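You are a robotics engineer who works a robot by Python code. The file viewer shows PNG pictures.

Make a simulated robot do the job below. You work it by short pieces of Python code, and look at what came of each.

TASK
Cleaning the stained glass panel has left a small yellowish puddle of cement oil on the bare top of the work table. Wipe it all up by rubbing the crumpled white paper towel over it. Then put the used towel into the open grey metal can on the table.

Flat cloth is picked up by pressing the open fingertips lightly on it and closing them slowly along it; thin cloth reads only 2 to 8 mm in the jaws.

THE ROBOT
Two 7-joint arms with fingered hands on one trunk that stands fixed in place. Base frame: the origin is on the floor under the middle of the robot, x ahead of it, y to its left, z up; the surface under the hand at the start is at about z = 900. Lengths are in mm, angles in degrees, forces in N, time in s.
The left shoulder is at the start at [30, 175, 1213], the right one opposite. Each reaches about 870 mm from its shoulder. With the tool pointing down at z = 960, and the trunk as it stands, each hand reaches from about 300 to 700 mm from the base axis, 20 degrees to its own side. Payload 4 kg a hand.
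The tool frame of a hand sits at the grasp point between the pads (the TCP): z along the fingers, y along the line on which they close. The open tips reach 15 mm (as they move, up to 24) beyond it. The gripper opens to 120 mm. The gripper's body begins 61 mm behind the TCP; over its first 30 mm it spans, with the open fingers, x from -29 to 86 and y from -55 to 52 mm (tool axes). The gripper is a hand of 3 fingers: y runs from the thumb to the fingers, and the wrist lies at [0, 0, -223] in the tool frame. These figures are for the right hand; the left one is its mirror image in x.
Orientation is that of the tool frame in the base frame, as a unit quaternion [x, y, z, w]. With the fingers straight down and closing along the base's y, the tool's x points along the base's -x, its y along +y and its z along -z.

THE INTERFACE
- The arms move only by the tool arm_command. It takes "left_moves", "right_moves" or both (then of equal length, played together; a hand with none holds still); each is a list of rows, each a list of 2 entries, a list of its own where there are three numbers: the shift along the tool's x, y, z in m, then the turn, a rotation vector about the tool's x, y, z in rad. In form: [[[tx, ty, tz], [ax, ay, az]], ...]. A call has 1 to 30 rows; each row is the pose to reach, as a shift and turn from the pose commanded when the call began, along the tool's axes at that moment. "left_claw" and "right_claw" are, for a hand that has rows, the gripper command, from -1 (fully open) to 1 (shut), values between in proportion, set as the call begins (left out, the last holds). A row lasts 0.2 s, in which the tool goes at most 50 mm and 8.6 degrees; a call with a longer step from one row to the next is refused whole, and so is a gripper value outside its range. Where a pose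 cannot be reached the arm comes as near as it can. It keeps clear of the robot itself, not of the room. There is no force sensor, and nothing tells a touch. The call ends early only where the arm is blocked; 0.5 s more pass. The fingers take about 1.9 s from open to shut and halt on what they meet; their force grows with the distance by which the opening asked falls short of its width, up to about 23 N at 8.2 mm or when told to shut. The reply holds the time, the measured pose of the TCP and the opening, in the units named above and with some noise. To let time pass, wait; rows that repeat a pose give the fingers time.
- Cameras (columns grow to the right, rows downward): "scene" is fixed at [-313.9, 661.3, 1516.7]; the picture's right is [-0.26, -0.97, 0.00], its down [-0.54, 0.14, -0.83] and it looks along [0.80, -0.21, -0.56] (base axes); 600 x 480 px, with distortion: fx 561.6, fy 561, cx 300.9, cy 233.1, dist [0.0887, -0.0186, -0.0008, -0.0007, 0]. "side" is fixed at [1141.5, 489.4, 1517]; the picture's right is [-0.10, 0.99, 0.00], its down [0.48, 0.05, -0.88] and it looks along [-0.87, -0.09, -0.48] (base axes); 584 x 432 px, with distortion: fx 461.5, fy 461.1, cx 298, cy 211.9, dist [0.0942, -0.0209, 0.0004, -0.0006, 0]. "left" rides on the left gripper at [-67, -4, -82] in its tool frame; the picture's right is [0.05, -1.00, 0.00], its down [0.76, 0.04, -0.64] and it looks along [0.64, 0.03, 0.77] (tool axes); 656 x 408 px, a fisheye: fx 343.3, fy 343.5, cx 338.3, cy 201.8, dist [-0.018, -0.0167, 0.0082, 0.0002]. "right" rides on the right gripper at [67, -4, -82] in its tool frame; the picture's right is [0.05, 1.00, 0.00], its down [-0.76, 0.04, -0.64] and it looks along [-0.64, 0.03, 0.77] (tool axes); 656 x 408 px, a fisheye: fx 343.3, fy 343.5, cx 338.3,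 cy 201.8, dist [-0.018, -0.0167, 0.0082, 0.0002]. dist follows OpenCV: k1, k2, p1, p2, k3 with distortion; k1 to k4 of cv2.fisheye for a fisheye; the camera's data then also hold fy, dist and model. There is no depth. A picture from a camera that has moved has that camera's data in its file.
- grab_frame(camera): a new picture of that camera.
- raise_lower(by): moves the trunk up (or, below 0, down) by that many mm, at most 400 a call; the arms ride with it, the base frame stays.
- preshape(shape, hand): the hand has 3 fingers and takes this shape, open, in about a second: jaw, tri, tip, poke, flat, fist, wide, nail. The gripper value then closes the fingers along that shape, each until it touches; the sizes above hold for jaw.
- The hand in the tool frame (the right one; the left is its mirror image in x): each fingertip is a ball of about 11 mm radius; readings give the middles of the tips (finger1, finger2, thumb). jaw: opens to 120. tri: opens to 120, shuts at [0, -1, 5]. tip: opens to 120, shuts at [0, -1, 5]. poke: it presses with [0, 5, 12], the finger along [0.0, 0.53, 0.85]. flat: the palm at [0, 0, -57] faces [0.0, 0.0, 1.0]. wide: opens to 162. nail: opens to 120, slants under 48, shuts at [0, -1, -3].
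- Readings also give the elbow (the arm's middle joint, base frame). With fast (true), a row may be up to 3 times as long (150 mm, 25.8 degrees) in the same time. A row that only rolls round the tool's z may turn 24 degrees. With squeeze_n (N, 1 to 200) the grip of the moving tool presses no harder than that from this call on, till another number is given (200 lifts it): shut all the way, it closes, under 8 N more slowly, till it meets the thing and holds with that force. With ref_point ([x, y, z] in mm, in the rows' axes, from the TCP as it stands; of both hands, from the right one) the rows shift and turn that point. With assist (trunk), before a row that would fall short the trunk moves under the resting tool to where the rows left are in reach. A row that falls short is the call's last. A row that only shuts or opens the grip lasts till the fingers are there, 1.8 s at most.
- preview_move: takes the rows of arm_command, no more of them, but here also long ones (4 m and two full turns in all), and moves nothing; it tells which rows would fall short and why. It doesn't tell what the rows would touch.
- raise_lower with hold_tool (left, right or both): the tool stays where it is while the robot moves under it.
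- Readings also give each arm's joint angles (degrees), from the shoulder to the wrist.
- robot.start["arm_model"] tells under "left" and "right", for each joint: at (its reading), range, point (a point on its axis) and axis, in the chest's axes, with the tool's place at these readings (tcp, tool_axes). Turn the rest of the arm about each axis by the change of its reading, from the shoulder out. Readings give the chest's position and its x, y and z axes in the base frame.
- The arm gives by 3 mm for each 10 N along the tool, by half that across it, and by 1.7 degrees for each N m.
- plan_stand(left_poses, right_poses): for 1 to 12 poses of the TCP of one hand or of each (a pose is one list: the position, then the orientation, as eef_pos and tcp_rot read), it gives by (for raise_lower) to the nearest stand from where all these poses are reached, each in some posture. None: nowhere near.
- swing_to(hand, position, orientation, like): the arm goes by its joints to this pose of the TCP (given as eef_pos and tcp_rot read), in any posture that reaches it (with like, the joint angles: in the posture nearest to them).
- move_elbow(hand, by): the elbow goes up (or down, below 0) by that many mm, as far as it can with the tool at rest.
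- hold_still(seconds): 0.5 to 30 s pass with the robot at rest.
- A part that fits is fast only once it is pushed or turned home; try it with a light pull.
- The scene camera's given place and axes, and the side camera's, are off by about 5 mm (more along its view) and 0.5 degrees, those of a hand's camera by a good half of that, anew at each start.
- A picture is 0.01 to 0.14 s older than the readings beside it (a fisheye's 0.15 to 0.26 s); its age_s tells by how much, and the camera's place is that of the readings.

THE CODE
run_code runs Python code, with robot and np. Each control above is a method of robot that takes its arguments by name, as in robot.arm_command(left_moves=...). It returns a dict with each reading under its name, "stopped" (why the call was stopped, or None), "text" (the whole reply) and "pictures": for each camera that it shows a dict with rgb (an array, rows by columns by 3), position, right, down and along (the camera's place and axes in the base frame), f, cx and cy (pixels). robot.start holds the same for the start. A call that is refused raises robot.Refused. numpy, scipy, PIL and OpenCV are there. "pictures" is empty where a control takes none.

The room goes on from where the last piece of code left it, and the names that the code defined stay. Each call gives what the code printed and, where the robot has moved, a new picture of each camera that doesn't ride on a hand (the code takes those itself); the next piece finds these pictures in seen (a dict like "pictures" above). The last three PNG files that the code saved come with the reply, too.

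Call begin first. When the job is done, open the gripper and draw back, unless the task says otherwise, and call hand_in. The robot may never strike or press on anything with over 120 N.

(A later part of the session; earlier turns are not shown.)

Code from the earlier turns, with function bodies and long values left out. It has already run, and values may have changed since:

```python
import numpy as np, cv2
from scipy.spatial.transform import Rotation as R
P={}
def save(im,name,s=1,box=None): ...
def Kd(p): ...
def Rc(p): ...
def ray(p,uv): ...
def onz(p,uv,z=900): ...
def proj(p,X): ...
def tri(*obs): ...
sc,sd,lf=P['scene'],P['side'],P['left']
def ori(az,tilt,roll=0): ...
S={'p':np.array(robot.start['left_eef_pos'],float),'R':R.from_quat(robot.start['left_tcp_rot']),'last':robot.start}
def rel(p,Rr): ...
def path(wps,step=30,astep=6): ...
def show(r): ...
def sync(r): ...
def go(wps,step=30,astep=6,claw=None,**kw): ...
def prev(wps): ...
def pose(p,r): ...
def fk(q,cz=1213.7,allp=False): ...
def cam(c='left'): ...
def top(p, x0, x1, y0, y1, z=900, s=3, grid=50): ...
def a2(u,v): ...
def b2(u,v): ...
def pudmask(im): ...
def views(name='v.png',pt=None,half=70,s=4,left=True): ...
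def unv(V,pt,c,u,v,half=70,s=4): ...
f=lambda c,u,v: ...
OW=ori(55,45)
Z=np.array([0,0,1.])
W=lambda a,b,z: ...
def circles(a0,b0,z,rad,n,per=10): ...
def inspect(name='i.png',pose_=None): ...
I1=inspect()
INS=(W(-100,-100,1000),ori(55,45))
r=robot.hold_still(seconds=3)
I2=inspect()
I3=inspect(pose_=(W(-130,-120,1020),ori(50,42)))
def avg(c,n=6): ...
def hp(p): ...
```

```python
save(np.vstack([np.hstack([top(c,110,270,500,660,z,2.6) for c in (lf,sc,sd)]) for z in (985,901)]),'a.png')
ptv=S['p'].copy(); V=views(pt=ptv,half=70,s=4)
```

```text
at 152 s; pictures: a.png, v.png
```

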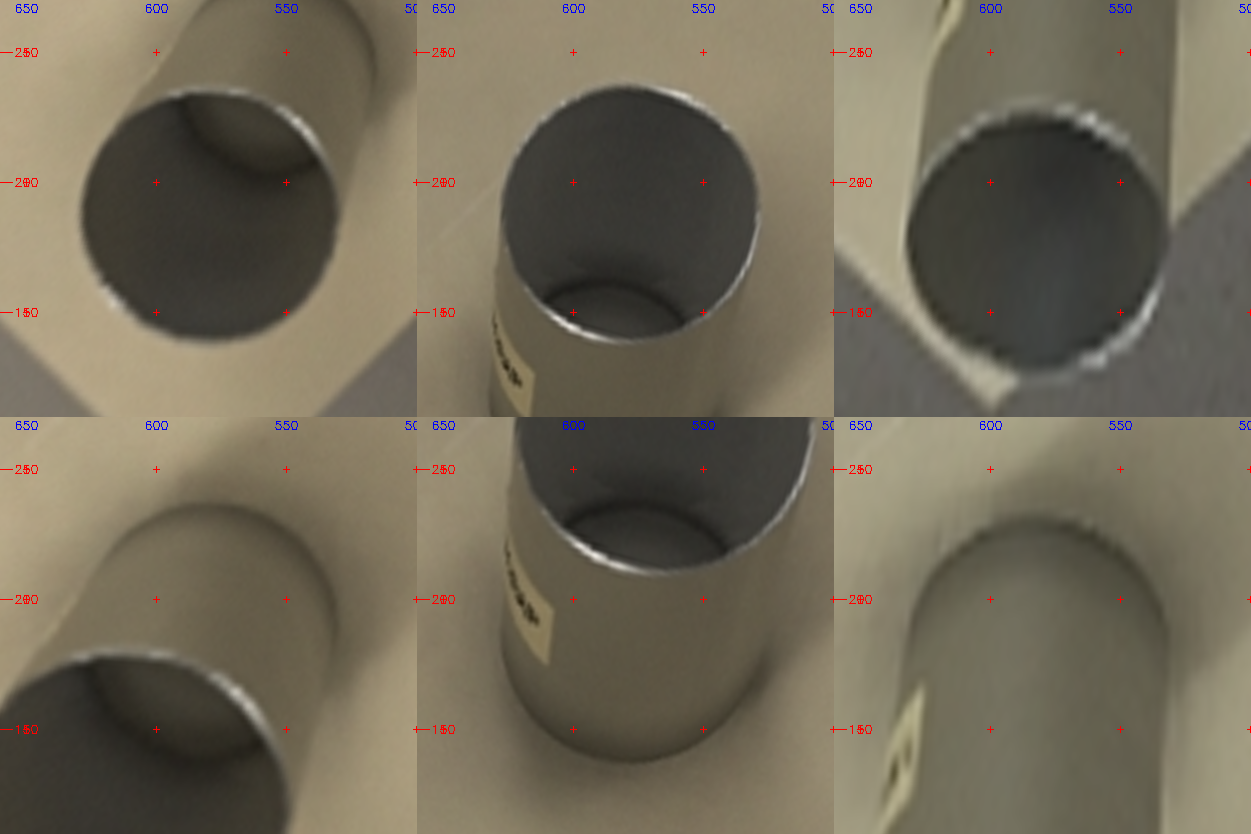

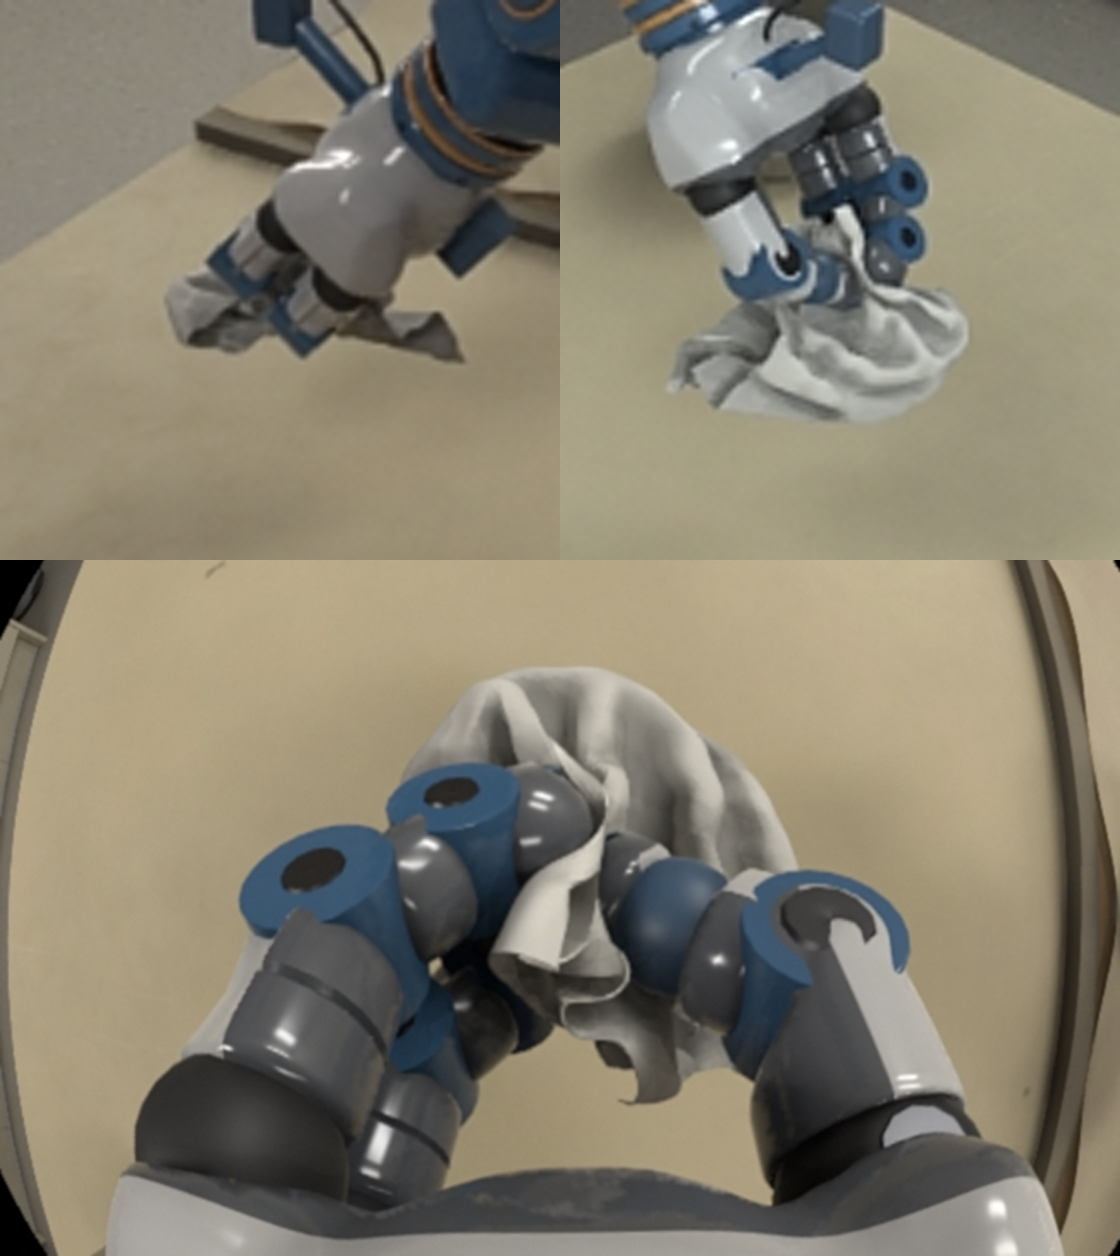

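```python
f=lambda c,u_,v_:unv(V,ptv,c,u_,v_)
Rm=R.from_quat(S['last']['left_tcp_rot']); pm=np.array(S['last']['left_eef_pos'])
tl=lambda X: Rm.inv().apply(np.array(X)-pm)
t1=tri(f('scene',464,360),f('side',670,388)); print('tail',t1,tl(t1[0]))
t2=tri(f('scene',166,298),f('side',967,325)); print('farleft',t2,tl(t2[0]))
t3=tri(f('scene',440,315),f('side',682,345)); print('tail top',t3,tl(t3[0]))
save(np.hstack([top(V[c],400,570,500,680,1000,2.4) for c in ('left','scene','side')]),'a.png')
print(pm)
```

```text
tail (array([490. , 520.9, 962.9]), [2.1, 2.1]) [ 76.1 -52.1   9.3]
farleft (array([ 494.8,  643.3, 1012.8]), [1.9, 1.9]) [-29.5  22.6  36.7]
tail top (array([490.7, 527.5, 987.7]), [0.7, 0.7]) [ 55.5 -48.4  -5.6]
[ 482.4  593.1 1020.5]
at 152 s; pictures: a.png
```

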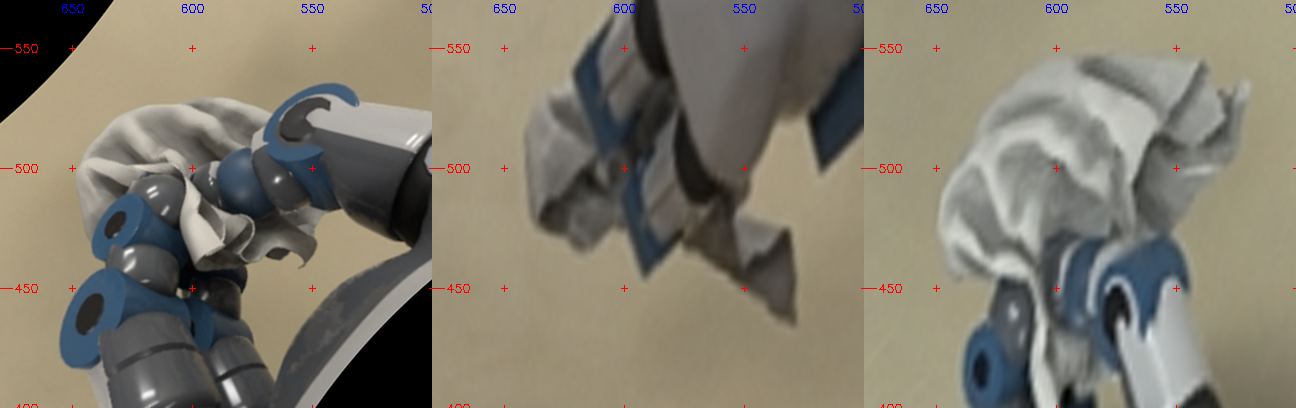

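```python
CAN=np.array([187,579,0.]); azc=110
OC=ori(azc,62,28); uc=np.array([np.cos(np.radians(azc)),np.sin(np.radians(azc)),0]); wc=np.array([-uc[1],uc[0],0])
C=lambda a,b,z: CAN+a*uc+b*wc+z*Z
wps=[((450,590,1090),ori(55,42)),((340,600,1125),ori(85,52,14)),(C(5,13,1115),OC)]
prev(wps+[(C(0,13,1018),OC),(C(-60,13,1050),OC)])
```

```text
every row is in reach
left fingertips at the last pose, as now bent (base frame): [[192.0, 527.0, 1066.0], [184.0, 511.0, 1040.0], [202.0, 518.0, 1048.0]]
at 156 s; pictures: scene, side
```

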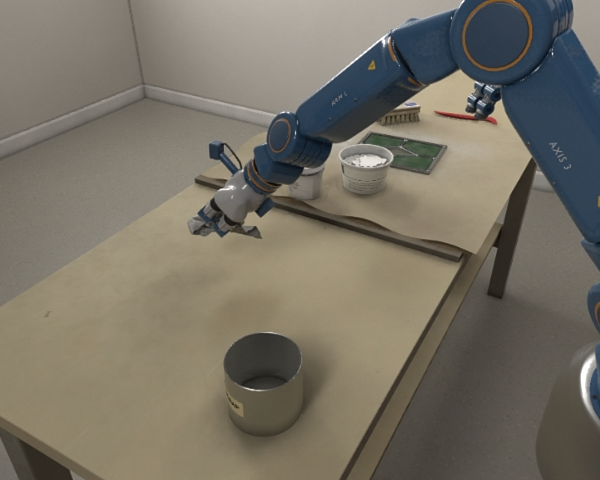

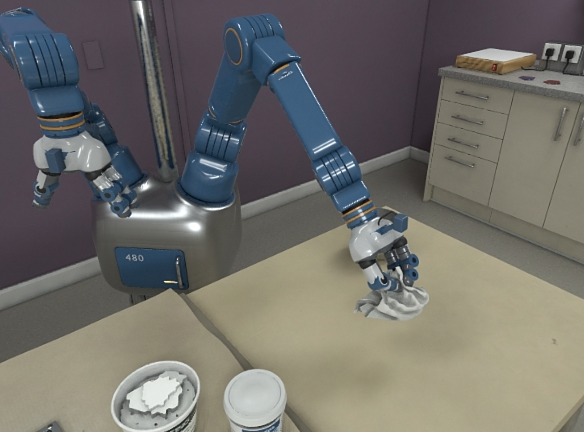

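```python
r=go(wps,step=22,astep=4.5); print(r['left_elbow'])
robot.hold_still(seconds=0.6)
ptv=C(0,0,1040); V=views(pt=ptv,half=110,s=3)
```

```text
t 163.0 stopped None pos [171.8, 578.0, 1115.7] err [-1.3 -1.3  0.7] rerr [-0.  -0.1  0. ] open 8.3 q [-37.5, 57.0, -113.2, 133.3, -29.0, 7.7, 149.9]
[265.3, 111.0, 1342.2]
at 164 s; pictures: scene, side, v.png
```

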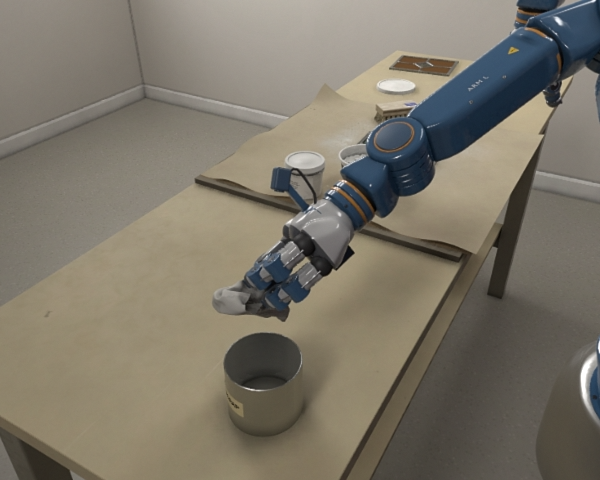

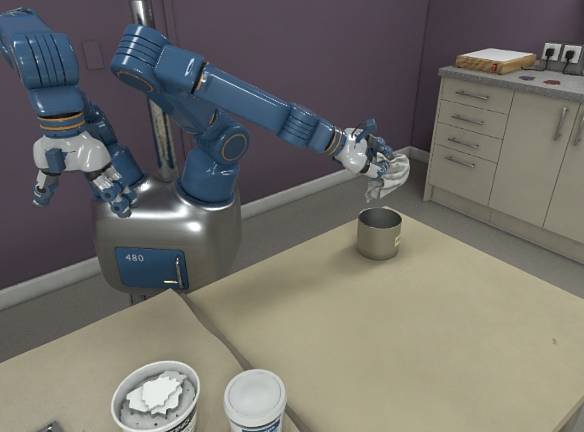

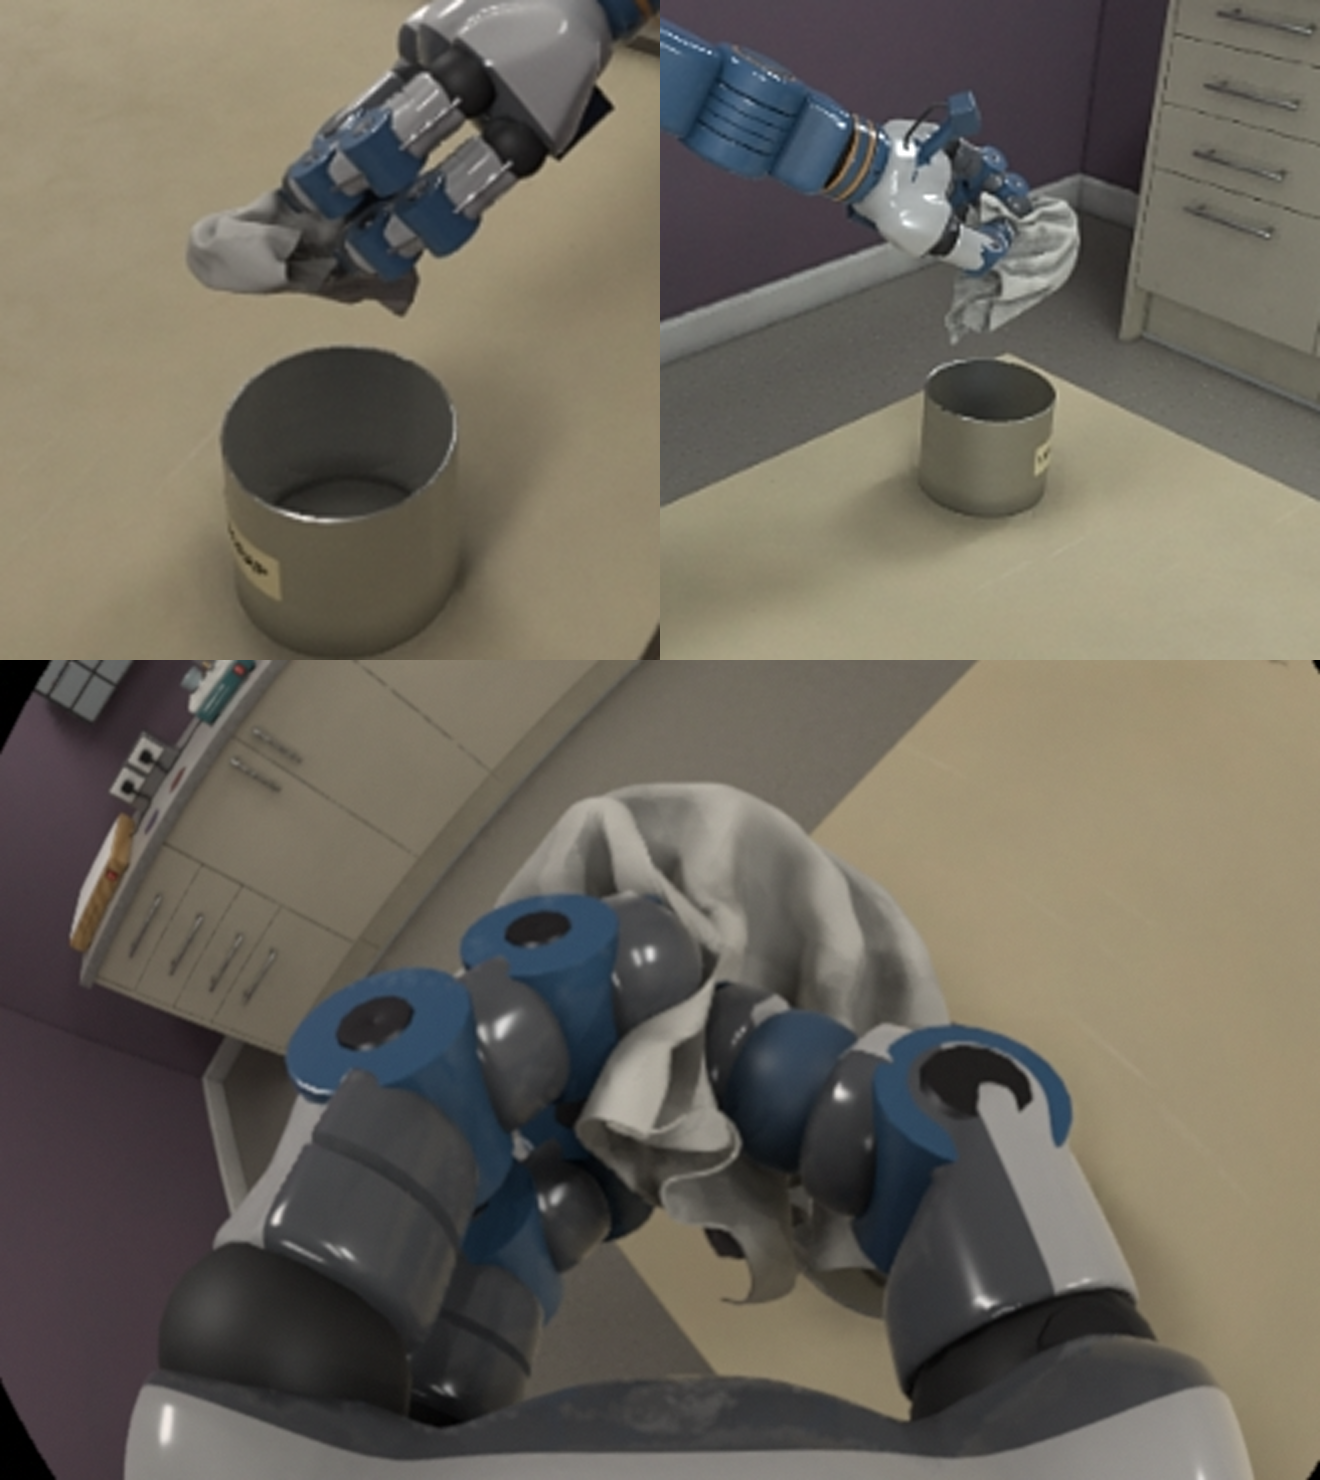

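```python
f=lambda c,u_,v_:unv(V,ptv,c,u_,v_,110,3)
cc=lambda X:(round(float((X-CAN)@uc)),round(float((X-CAN)@wc)),round(float(X[2])))
for nm,a,b in [('tail',(403,316),(953,343)),('far',(188,250),(1080,225))]:
    t=tri(f('scene',*a),f('side',*b)); print(nm,t,cc(t[0]))
r=robot.arm_command(right_moves=[[[0,-0.02*i,0],[0,0,0]] for i in range(1,7)]); print(r['right_eef_pos'],r['right_elbow'],r['stopped']); show(r)
r=go([(C(3,15,1075),OC)],step=10); print(r['left_elbow'])
robot.hold_still(seconds=0.5)
ptv=C(0,0,1010); V=views(pt=ptv,half=80,s=4,left=False)
```

```text
tail (array([ 195.8,  548.8, 1034.1]), [1.2, 1.2]) (-31, 2, 1034)
far (array([ 160.3,  636. , 1118.9]), [1.8, 1.8]) (63, 6, 1119)
[491.1, -48.9, 1157.2] [218.3, -194.0, 1388.8] None
t 169.4 stopped None pos [173.6, 578.6, 1115.8] err [ 0.5 -0.7  0.8] rerr [-0.  -0.1  0. ] open 8.3 q [-37.5, 57.0, -113.2, 133.3, -29.0, 7.8, 149.9]
t 170.9 stopped None pos [171.8, 577.6, 1074.3] err [-0.1  0.9 -0.7] rerr [-0.1 -0.1  0.2] open 8.3 q [-31.2, 62.4, -107.1, 135.9, -24.9, 1.3, 152.8]
[297.8, 115.7, 1308.1]
at 172 s; pictures: scene, side, v.png
```

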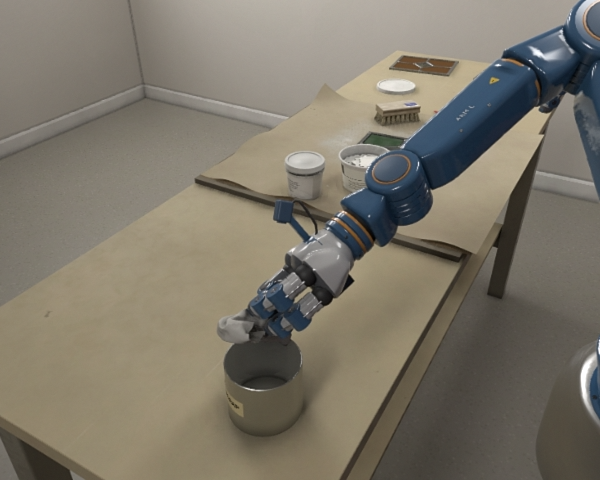

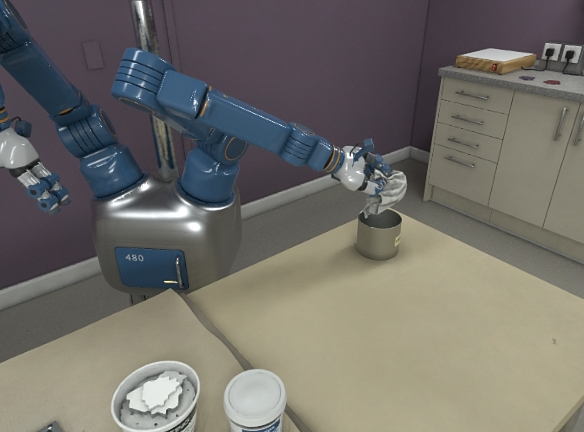

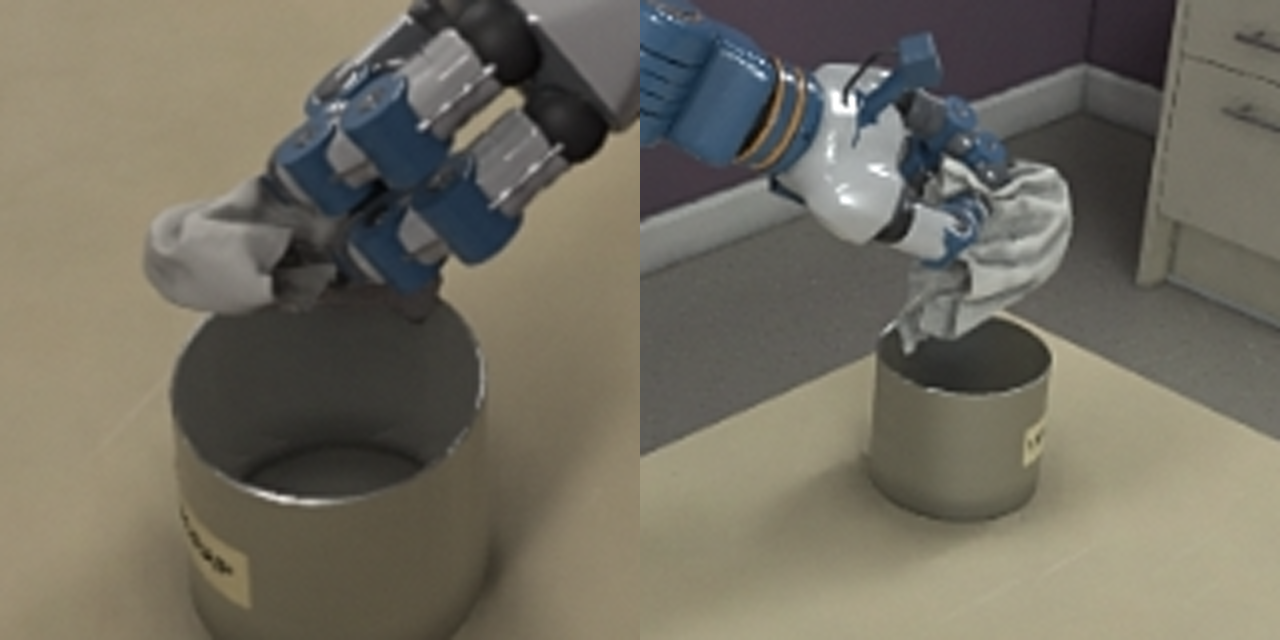

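```python
r=go([(C(3,15,1050),OC),(C(-4,14,1032),OC)],step=7)
robot.hold_still(seconds=0.5)
V=views('a.png',pt=ptv,half=80,s=4,left=False)
r=go([(C(-9,13,1021),OC)],step=5)
robot.hold_still(seconds=0.5)
V=views(pt=ptv,half=80,s=4,left=True)
```

```text
t 177.0 stopped None pos [174.7, 571.3, 1032.3] err [-0.5  0.8  0.3] rerr [-0.1 -0.1  0.2] open 8.3 q [-26.9, 68.3, -100.6, 137.5, -19.8, -3.0, 155.6]
t 179.5 stopped None pos [177.6, 566.9, 1022.9] err [-0.3  0.8  1.9] rerr [-0.1 -0.1  0.2] open 8.3 q [-26.4, 69.9, -99.0, 137.8, -18.3, -3.5, 156.4]
at 181 s; pictures: scene, side, a.png, v.png
```

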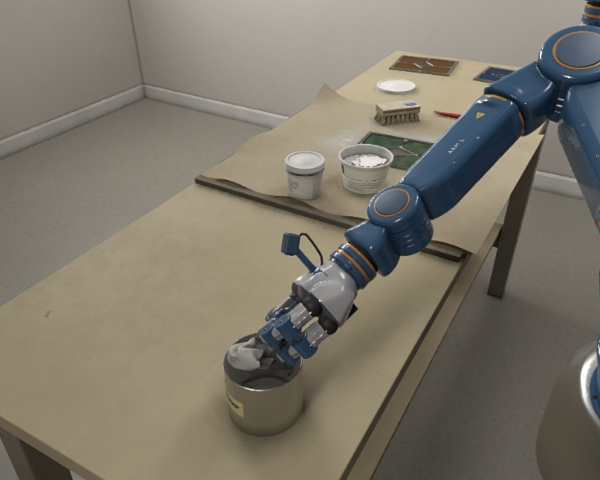

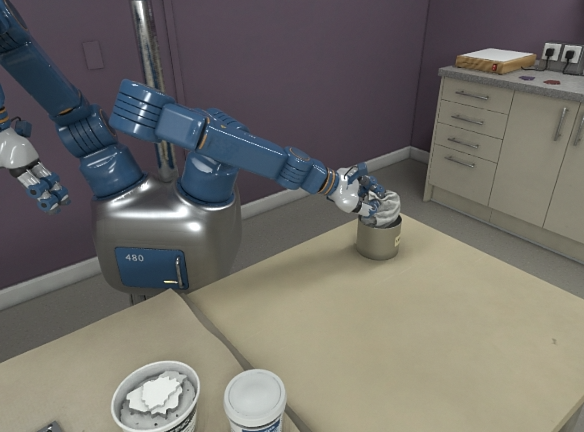

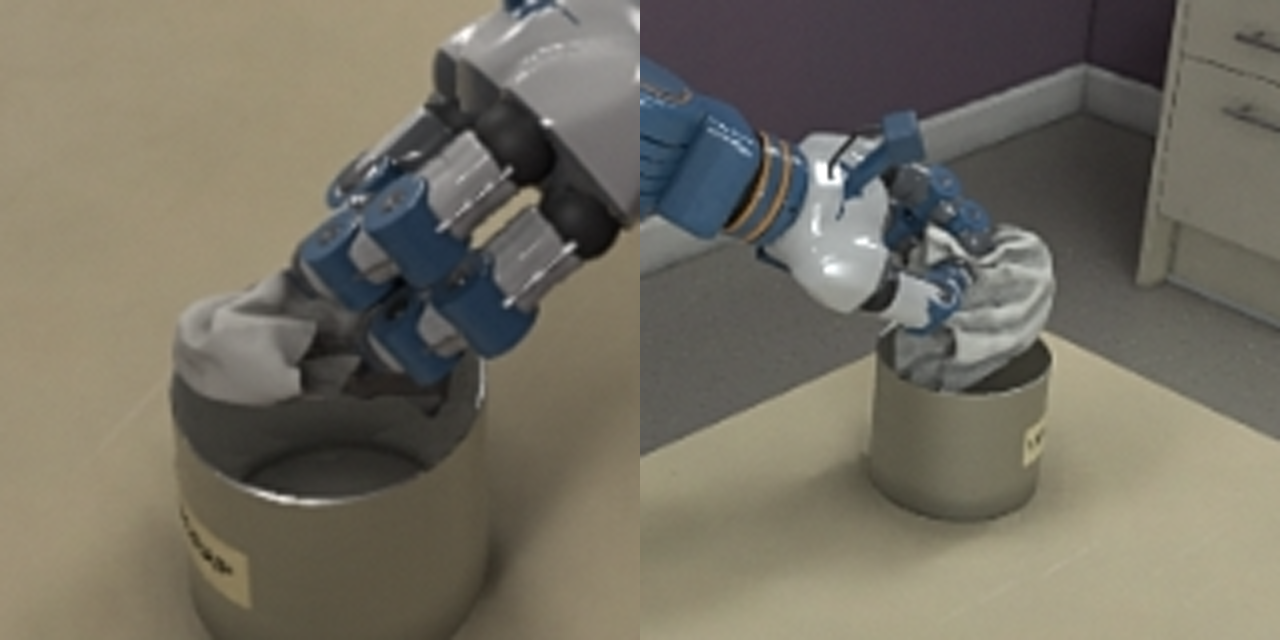

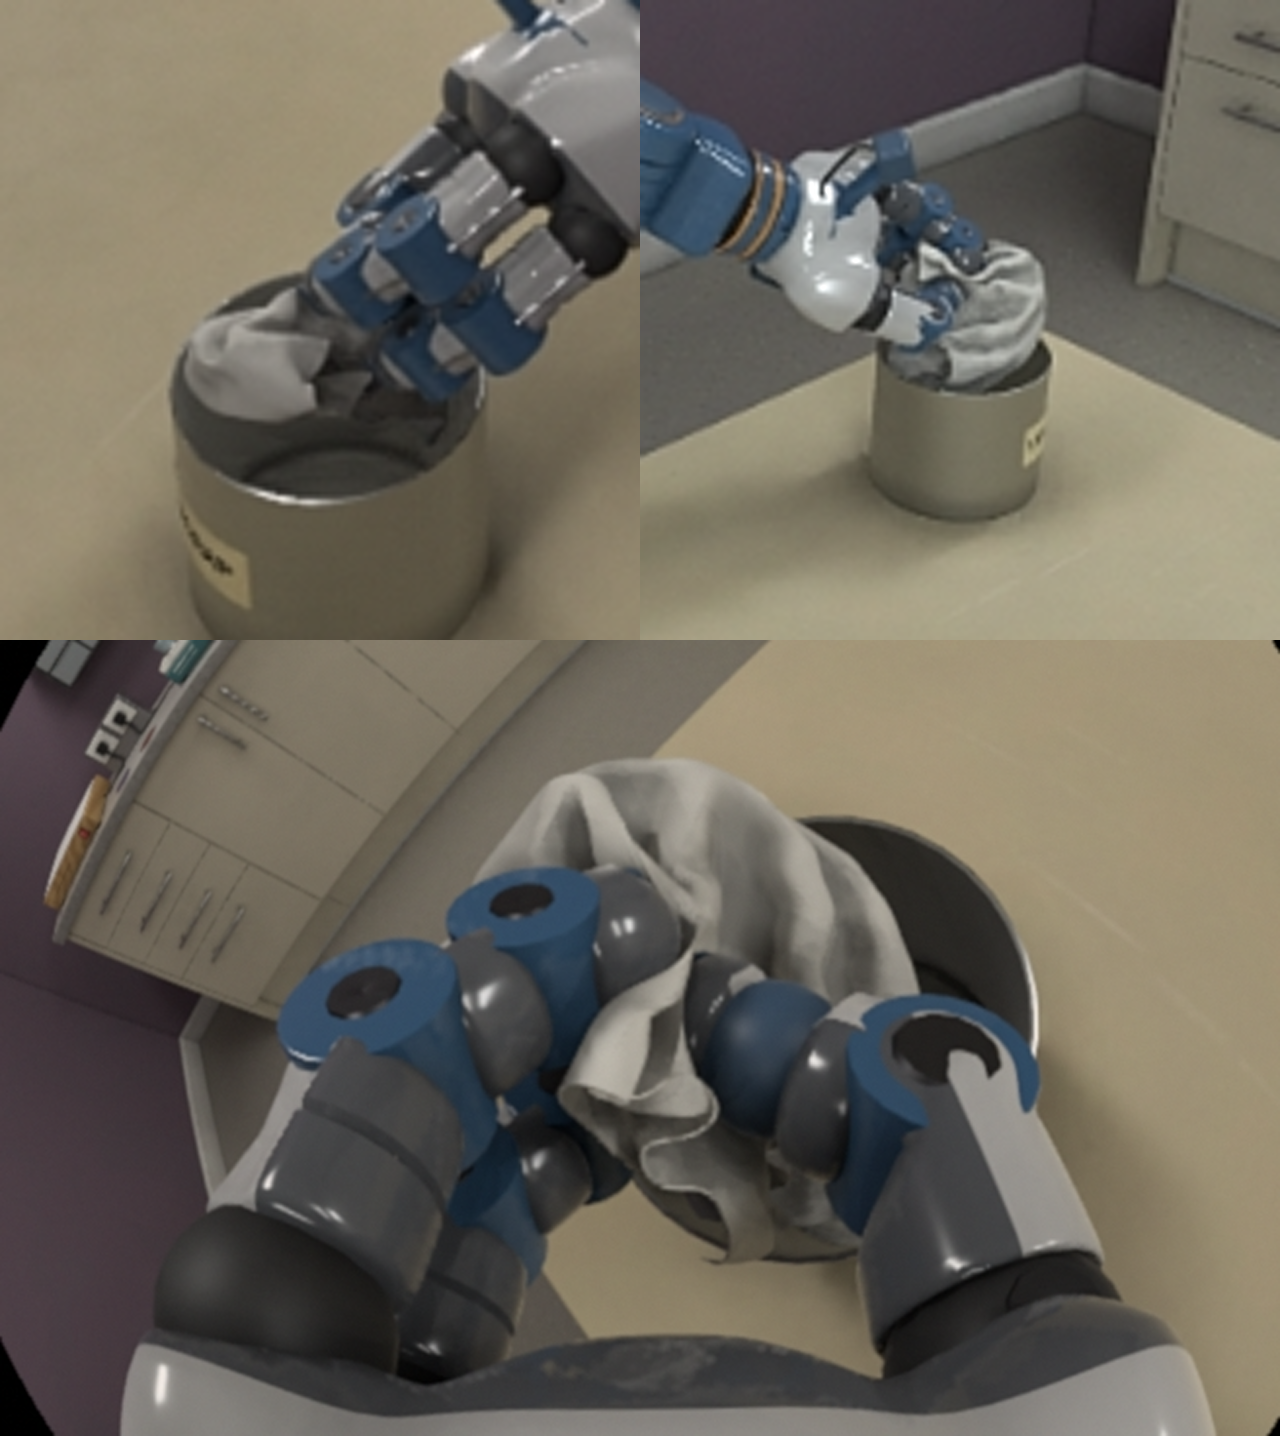

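```python
r=go([(C(-3,11,1021),OC)],step=4)
r=robot.arm_command(left_moves=[[[0,0,0],[0,0,0]]]*2,left_claw=0.6); show(r)
r=robot.arm_command(left_moves=[[[0,0,0],[0,0,0]]]*2,left_claw=0.3); show(r)
robot.hold_still(seconds=1)
V=views(pt=ptv,half=80,s=4,left=True)
```

```text
t 184.8 stopped None pos [176.5, 573.9, 1022.9] err [-1.2  1.5  1.9] rerr [-0.2 -0.   0.2] open 8.3 q [-25.4, 69.4, -99.0, 137.0, -18.4, -3.8, 155.9]
t 186.0 stopped None pos [176.8, 573.9, 1022.7] err [-0.9  1.5  1.7] rerr [ 0.1 -0.1  0.2] open 23.5 q [-25.3, 69.4, -99.0, 136.9, -18.4, -3.7, 156.0]
t 187.0 stopped None pos [176.8, 573.9, 1022.7] err [-0.9  1.5  1.7] rerr [-0.1 -0.1  0.1] open 40.9 q [-25.3, 69.4, -99.0, 136.9, -18.4, -3.7, 156.0]
at 188 s; pictures: scene, side, v.png
```

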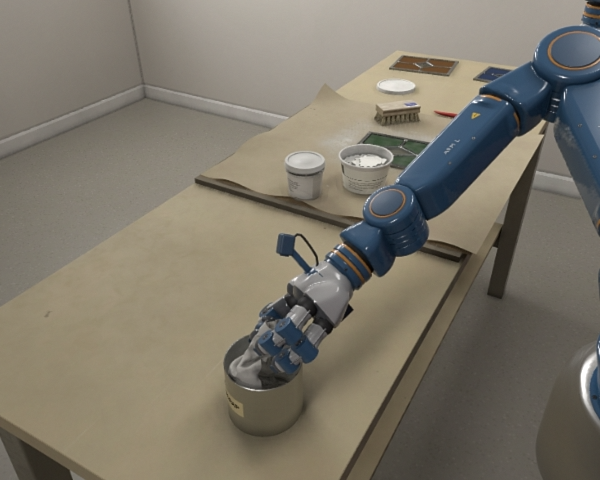

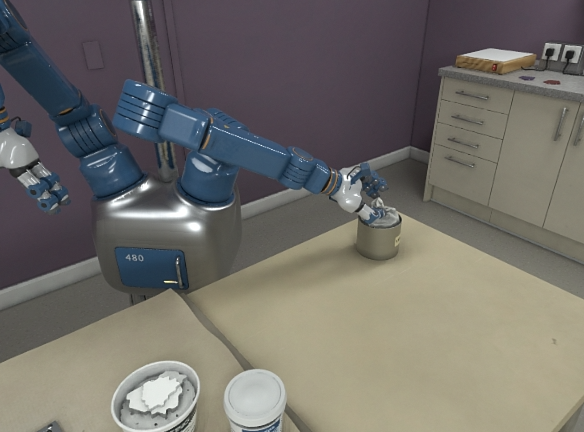

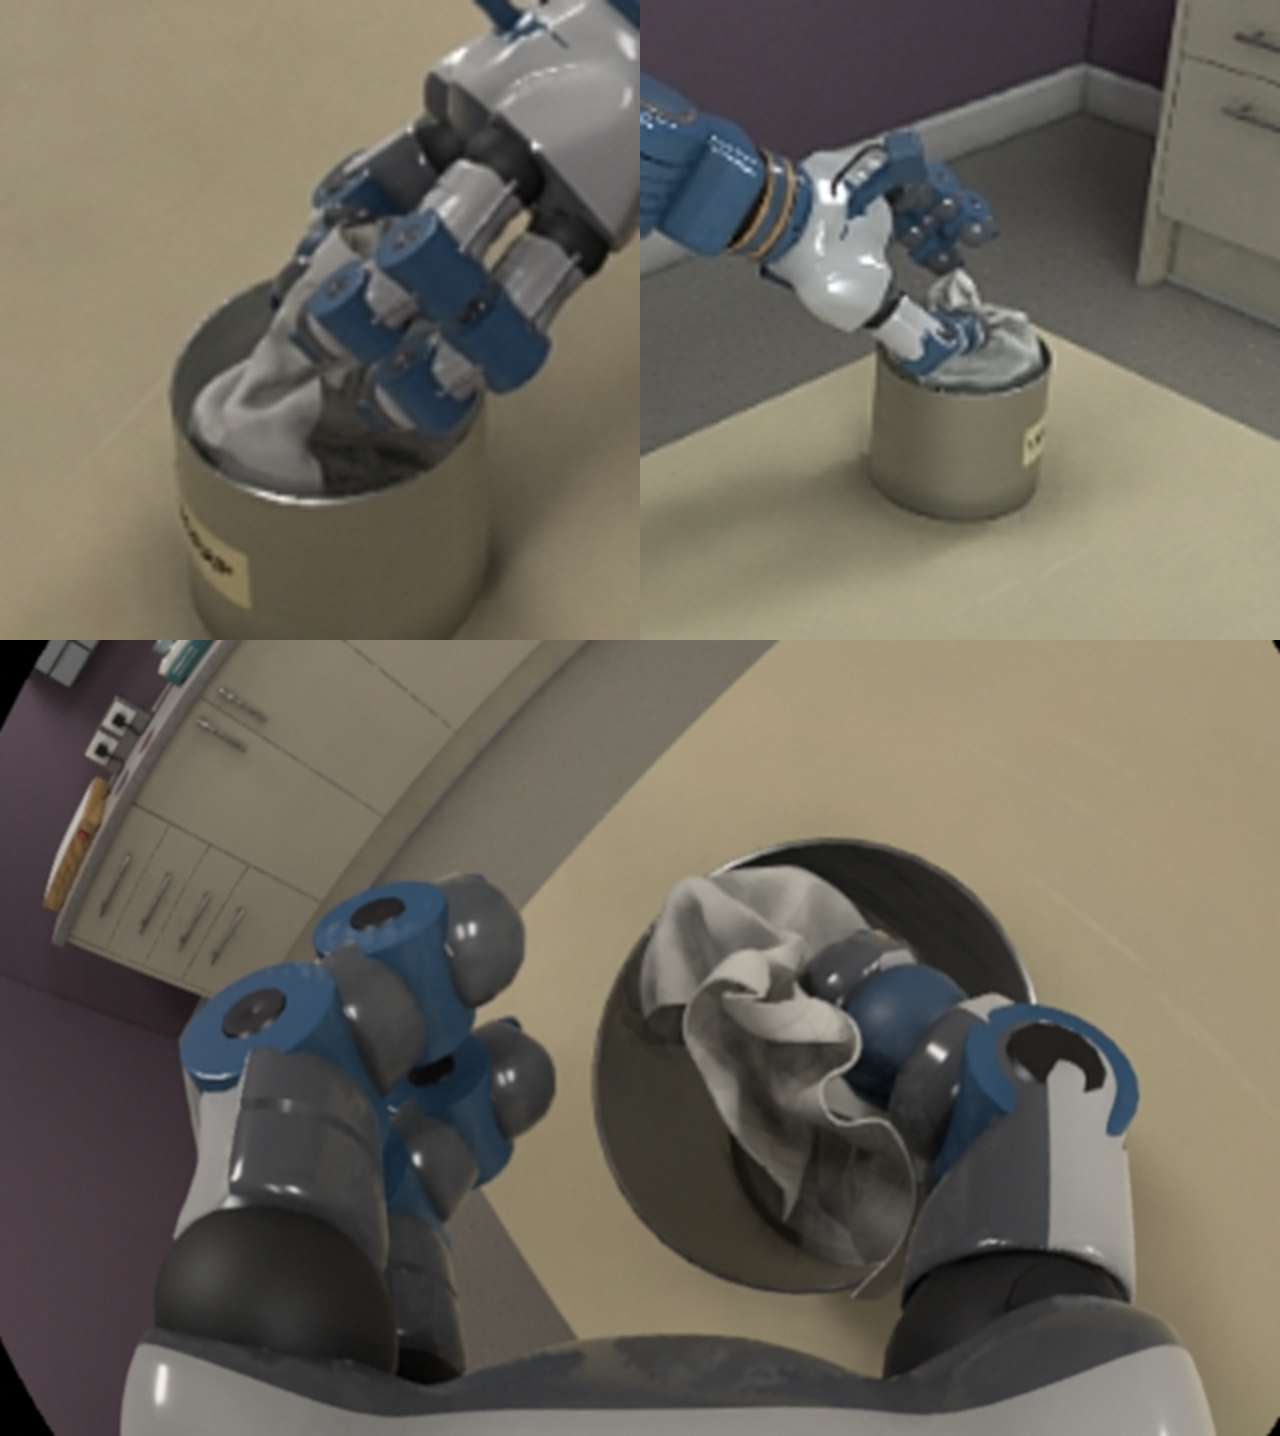

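```python
r=go([(C(-3,-2,1031),OC),(C(-3,-10,1050),OC)],step=5)
r=go([(C(-3,-10,1095),OC)],step=12)
r=go([(C(0,0,1100),ori(105,40,0))],step=12,astep=4,claw=-1)
robot.hold_still(seconds=1)
V=views(pt=C(0,0,980),half=80,s=4,left=True)
```

```text
t 190.3 stopped None pos [196.1, 579.6, 1051.1] err [-1.3 -0.   1.1] rerr [-0.  -0.1  0.2] open 40.9 q [-28.7, 65.3, -101.7, 132.7, -19.7, 3.2, 153.0]
t 191.5 stopped None pos [196.2, 581.3, 1096.1] err [-1.2  1.7  1.1] rerr [-0.2  0.   0.1] open 41.1 q [-34.3, 60.0, -108.0, 130.9, -21.9, 8.6, 147.9]
t 193.7 stopped None pos [186.1, 578.6, 1101.3] err [-0.9 -0.4  1.3] rerr [-0.3  0.1 -0. ] open 118.9 q [-47.8, 33.7, -118.1, 123.8, -12.3, 23.3, 145.5]
at 195 s; pictures: scene, side, v.png
```

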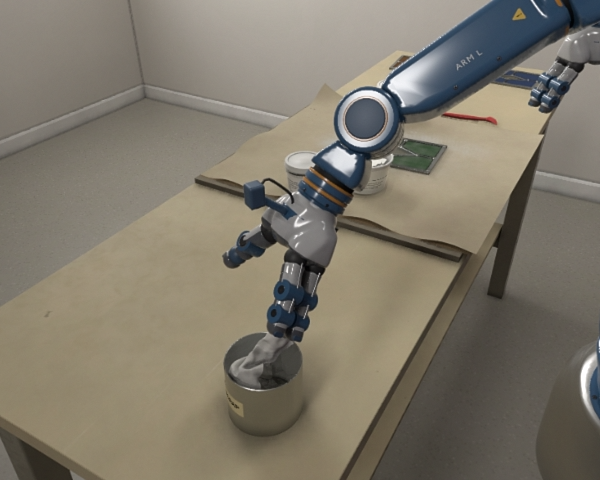

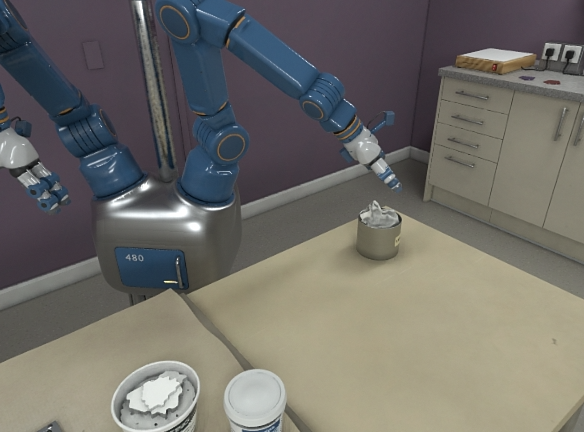

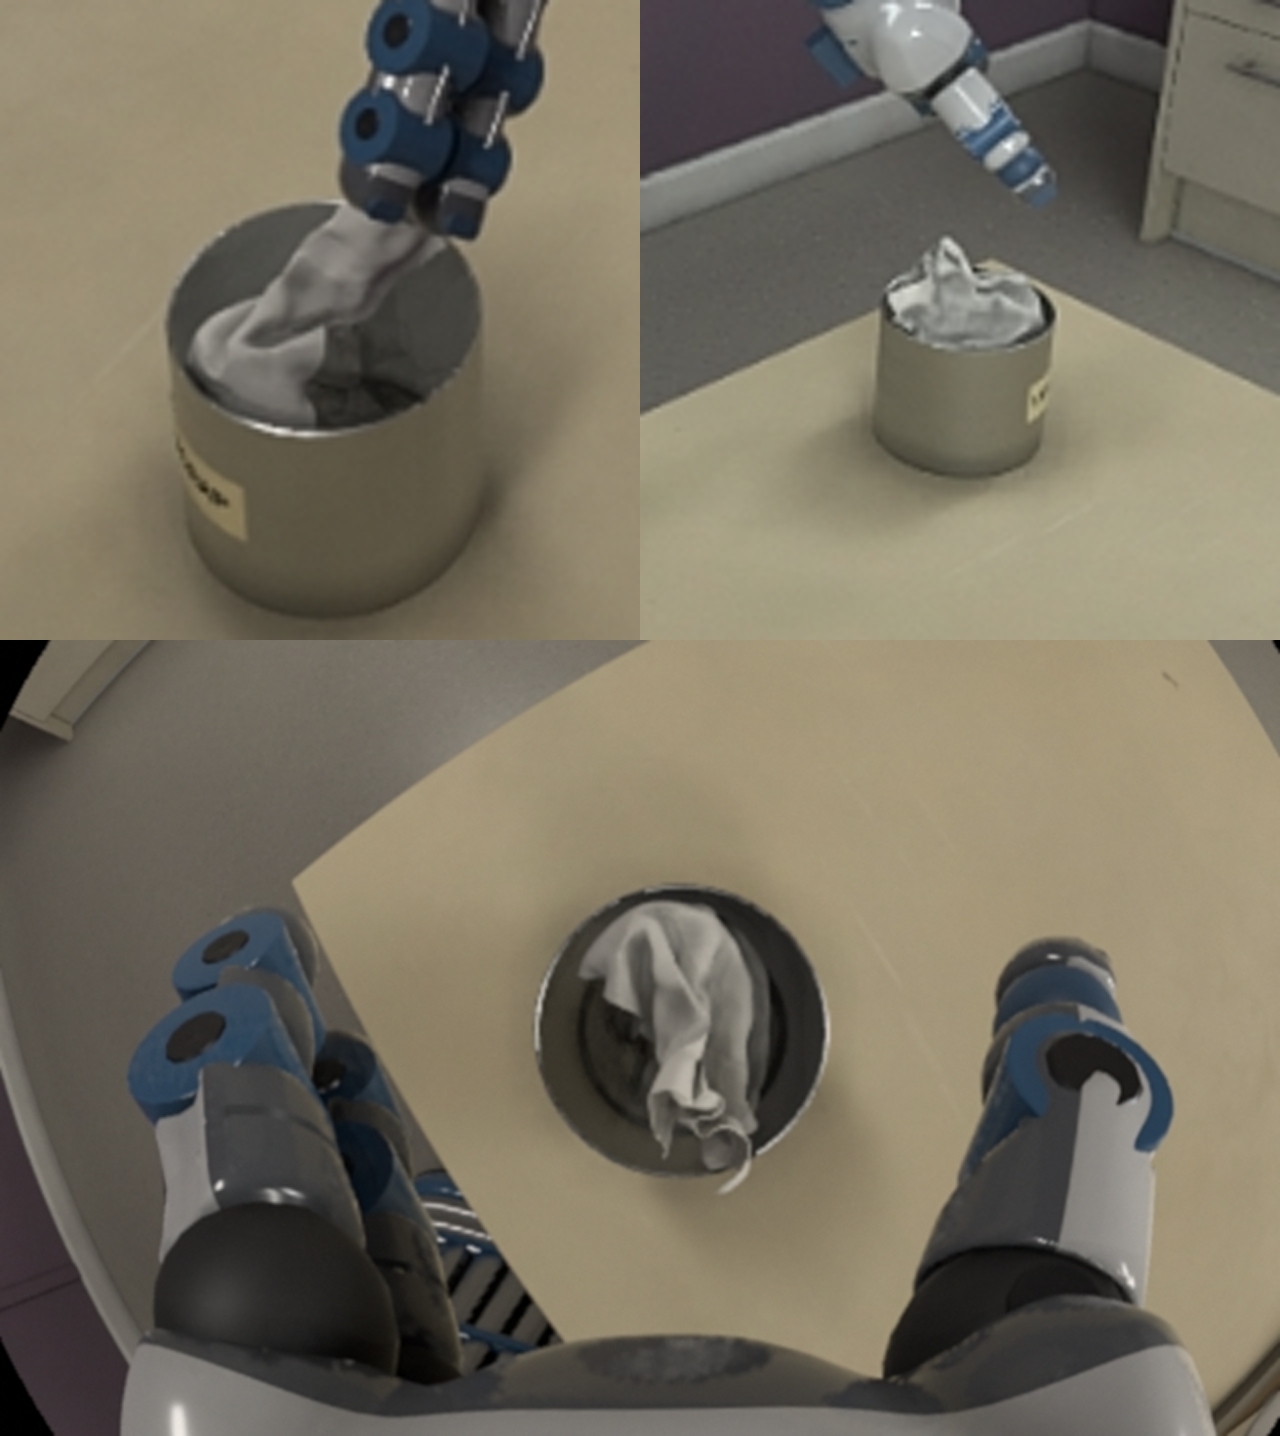

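```python
Vc=V
f=lambda c,u_,v_:unv(Vc,C(0,0,980),c,u_,v_,80,4)
for nm,a,b in [('fin top',(690,1105),(947,238)),('flap',(748,1160),(893,295)),('far top',(640,920),(1010,280))]:
    t=tri(f('left',*a),f('side',*b)); print(nm,t,cc(t[0]))
r=go([(C(0,0,1110),ori(100,0,0))],step=12,astep=5)
r=robot.preshape(shape='poke',hand='left'); show(r); print(r['left_fingertips'])
robot.hold_still(seconds=0.5)
V=views(pt=C(0,0,1110),half=110,s=3,left=True)
```

```text
fin top (array([ 195.3,  563.7, 1039.5]), [1.6, 1.6]) (-17, -3, 1040)
flap (array([ 216. ,  541.6, 1010.9]), [5.1, 5.1]) (-45, -14, 1011)
far top (array([ 168.2,  608.4, 1000.1]), [2.4, 2.4]) (34, 8, 1000)
t 197.0 stopped None pos [185.6, 579.5, 1111.3] err [-1.4  0.5  1.3] rerr [-0.   0.2  0. ] open 118.9 q [-54.5, 0.9, -118.3, 94.7, -8.4, 68.0, 128.1]
t 198.6 stopped None pos [185.7, 579.4, 1111.3] err [-1.3  0.4  1.3] rerr [-0.1  0.1 -0.1] open 0.1 q [-54.5, 1.0, -118.4, 94.7, -8.3, 67.9, 128.1]
[[-15.2, 25.9, -16.2], [14.8, 25.2, -16.7], [-0.1, 1.4, 0.7]]
at 199 s; pictures: scene, side, v.png
```

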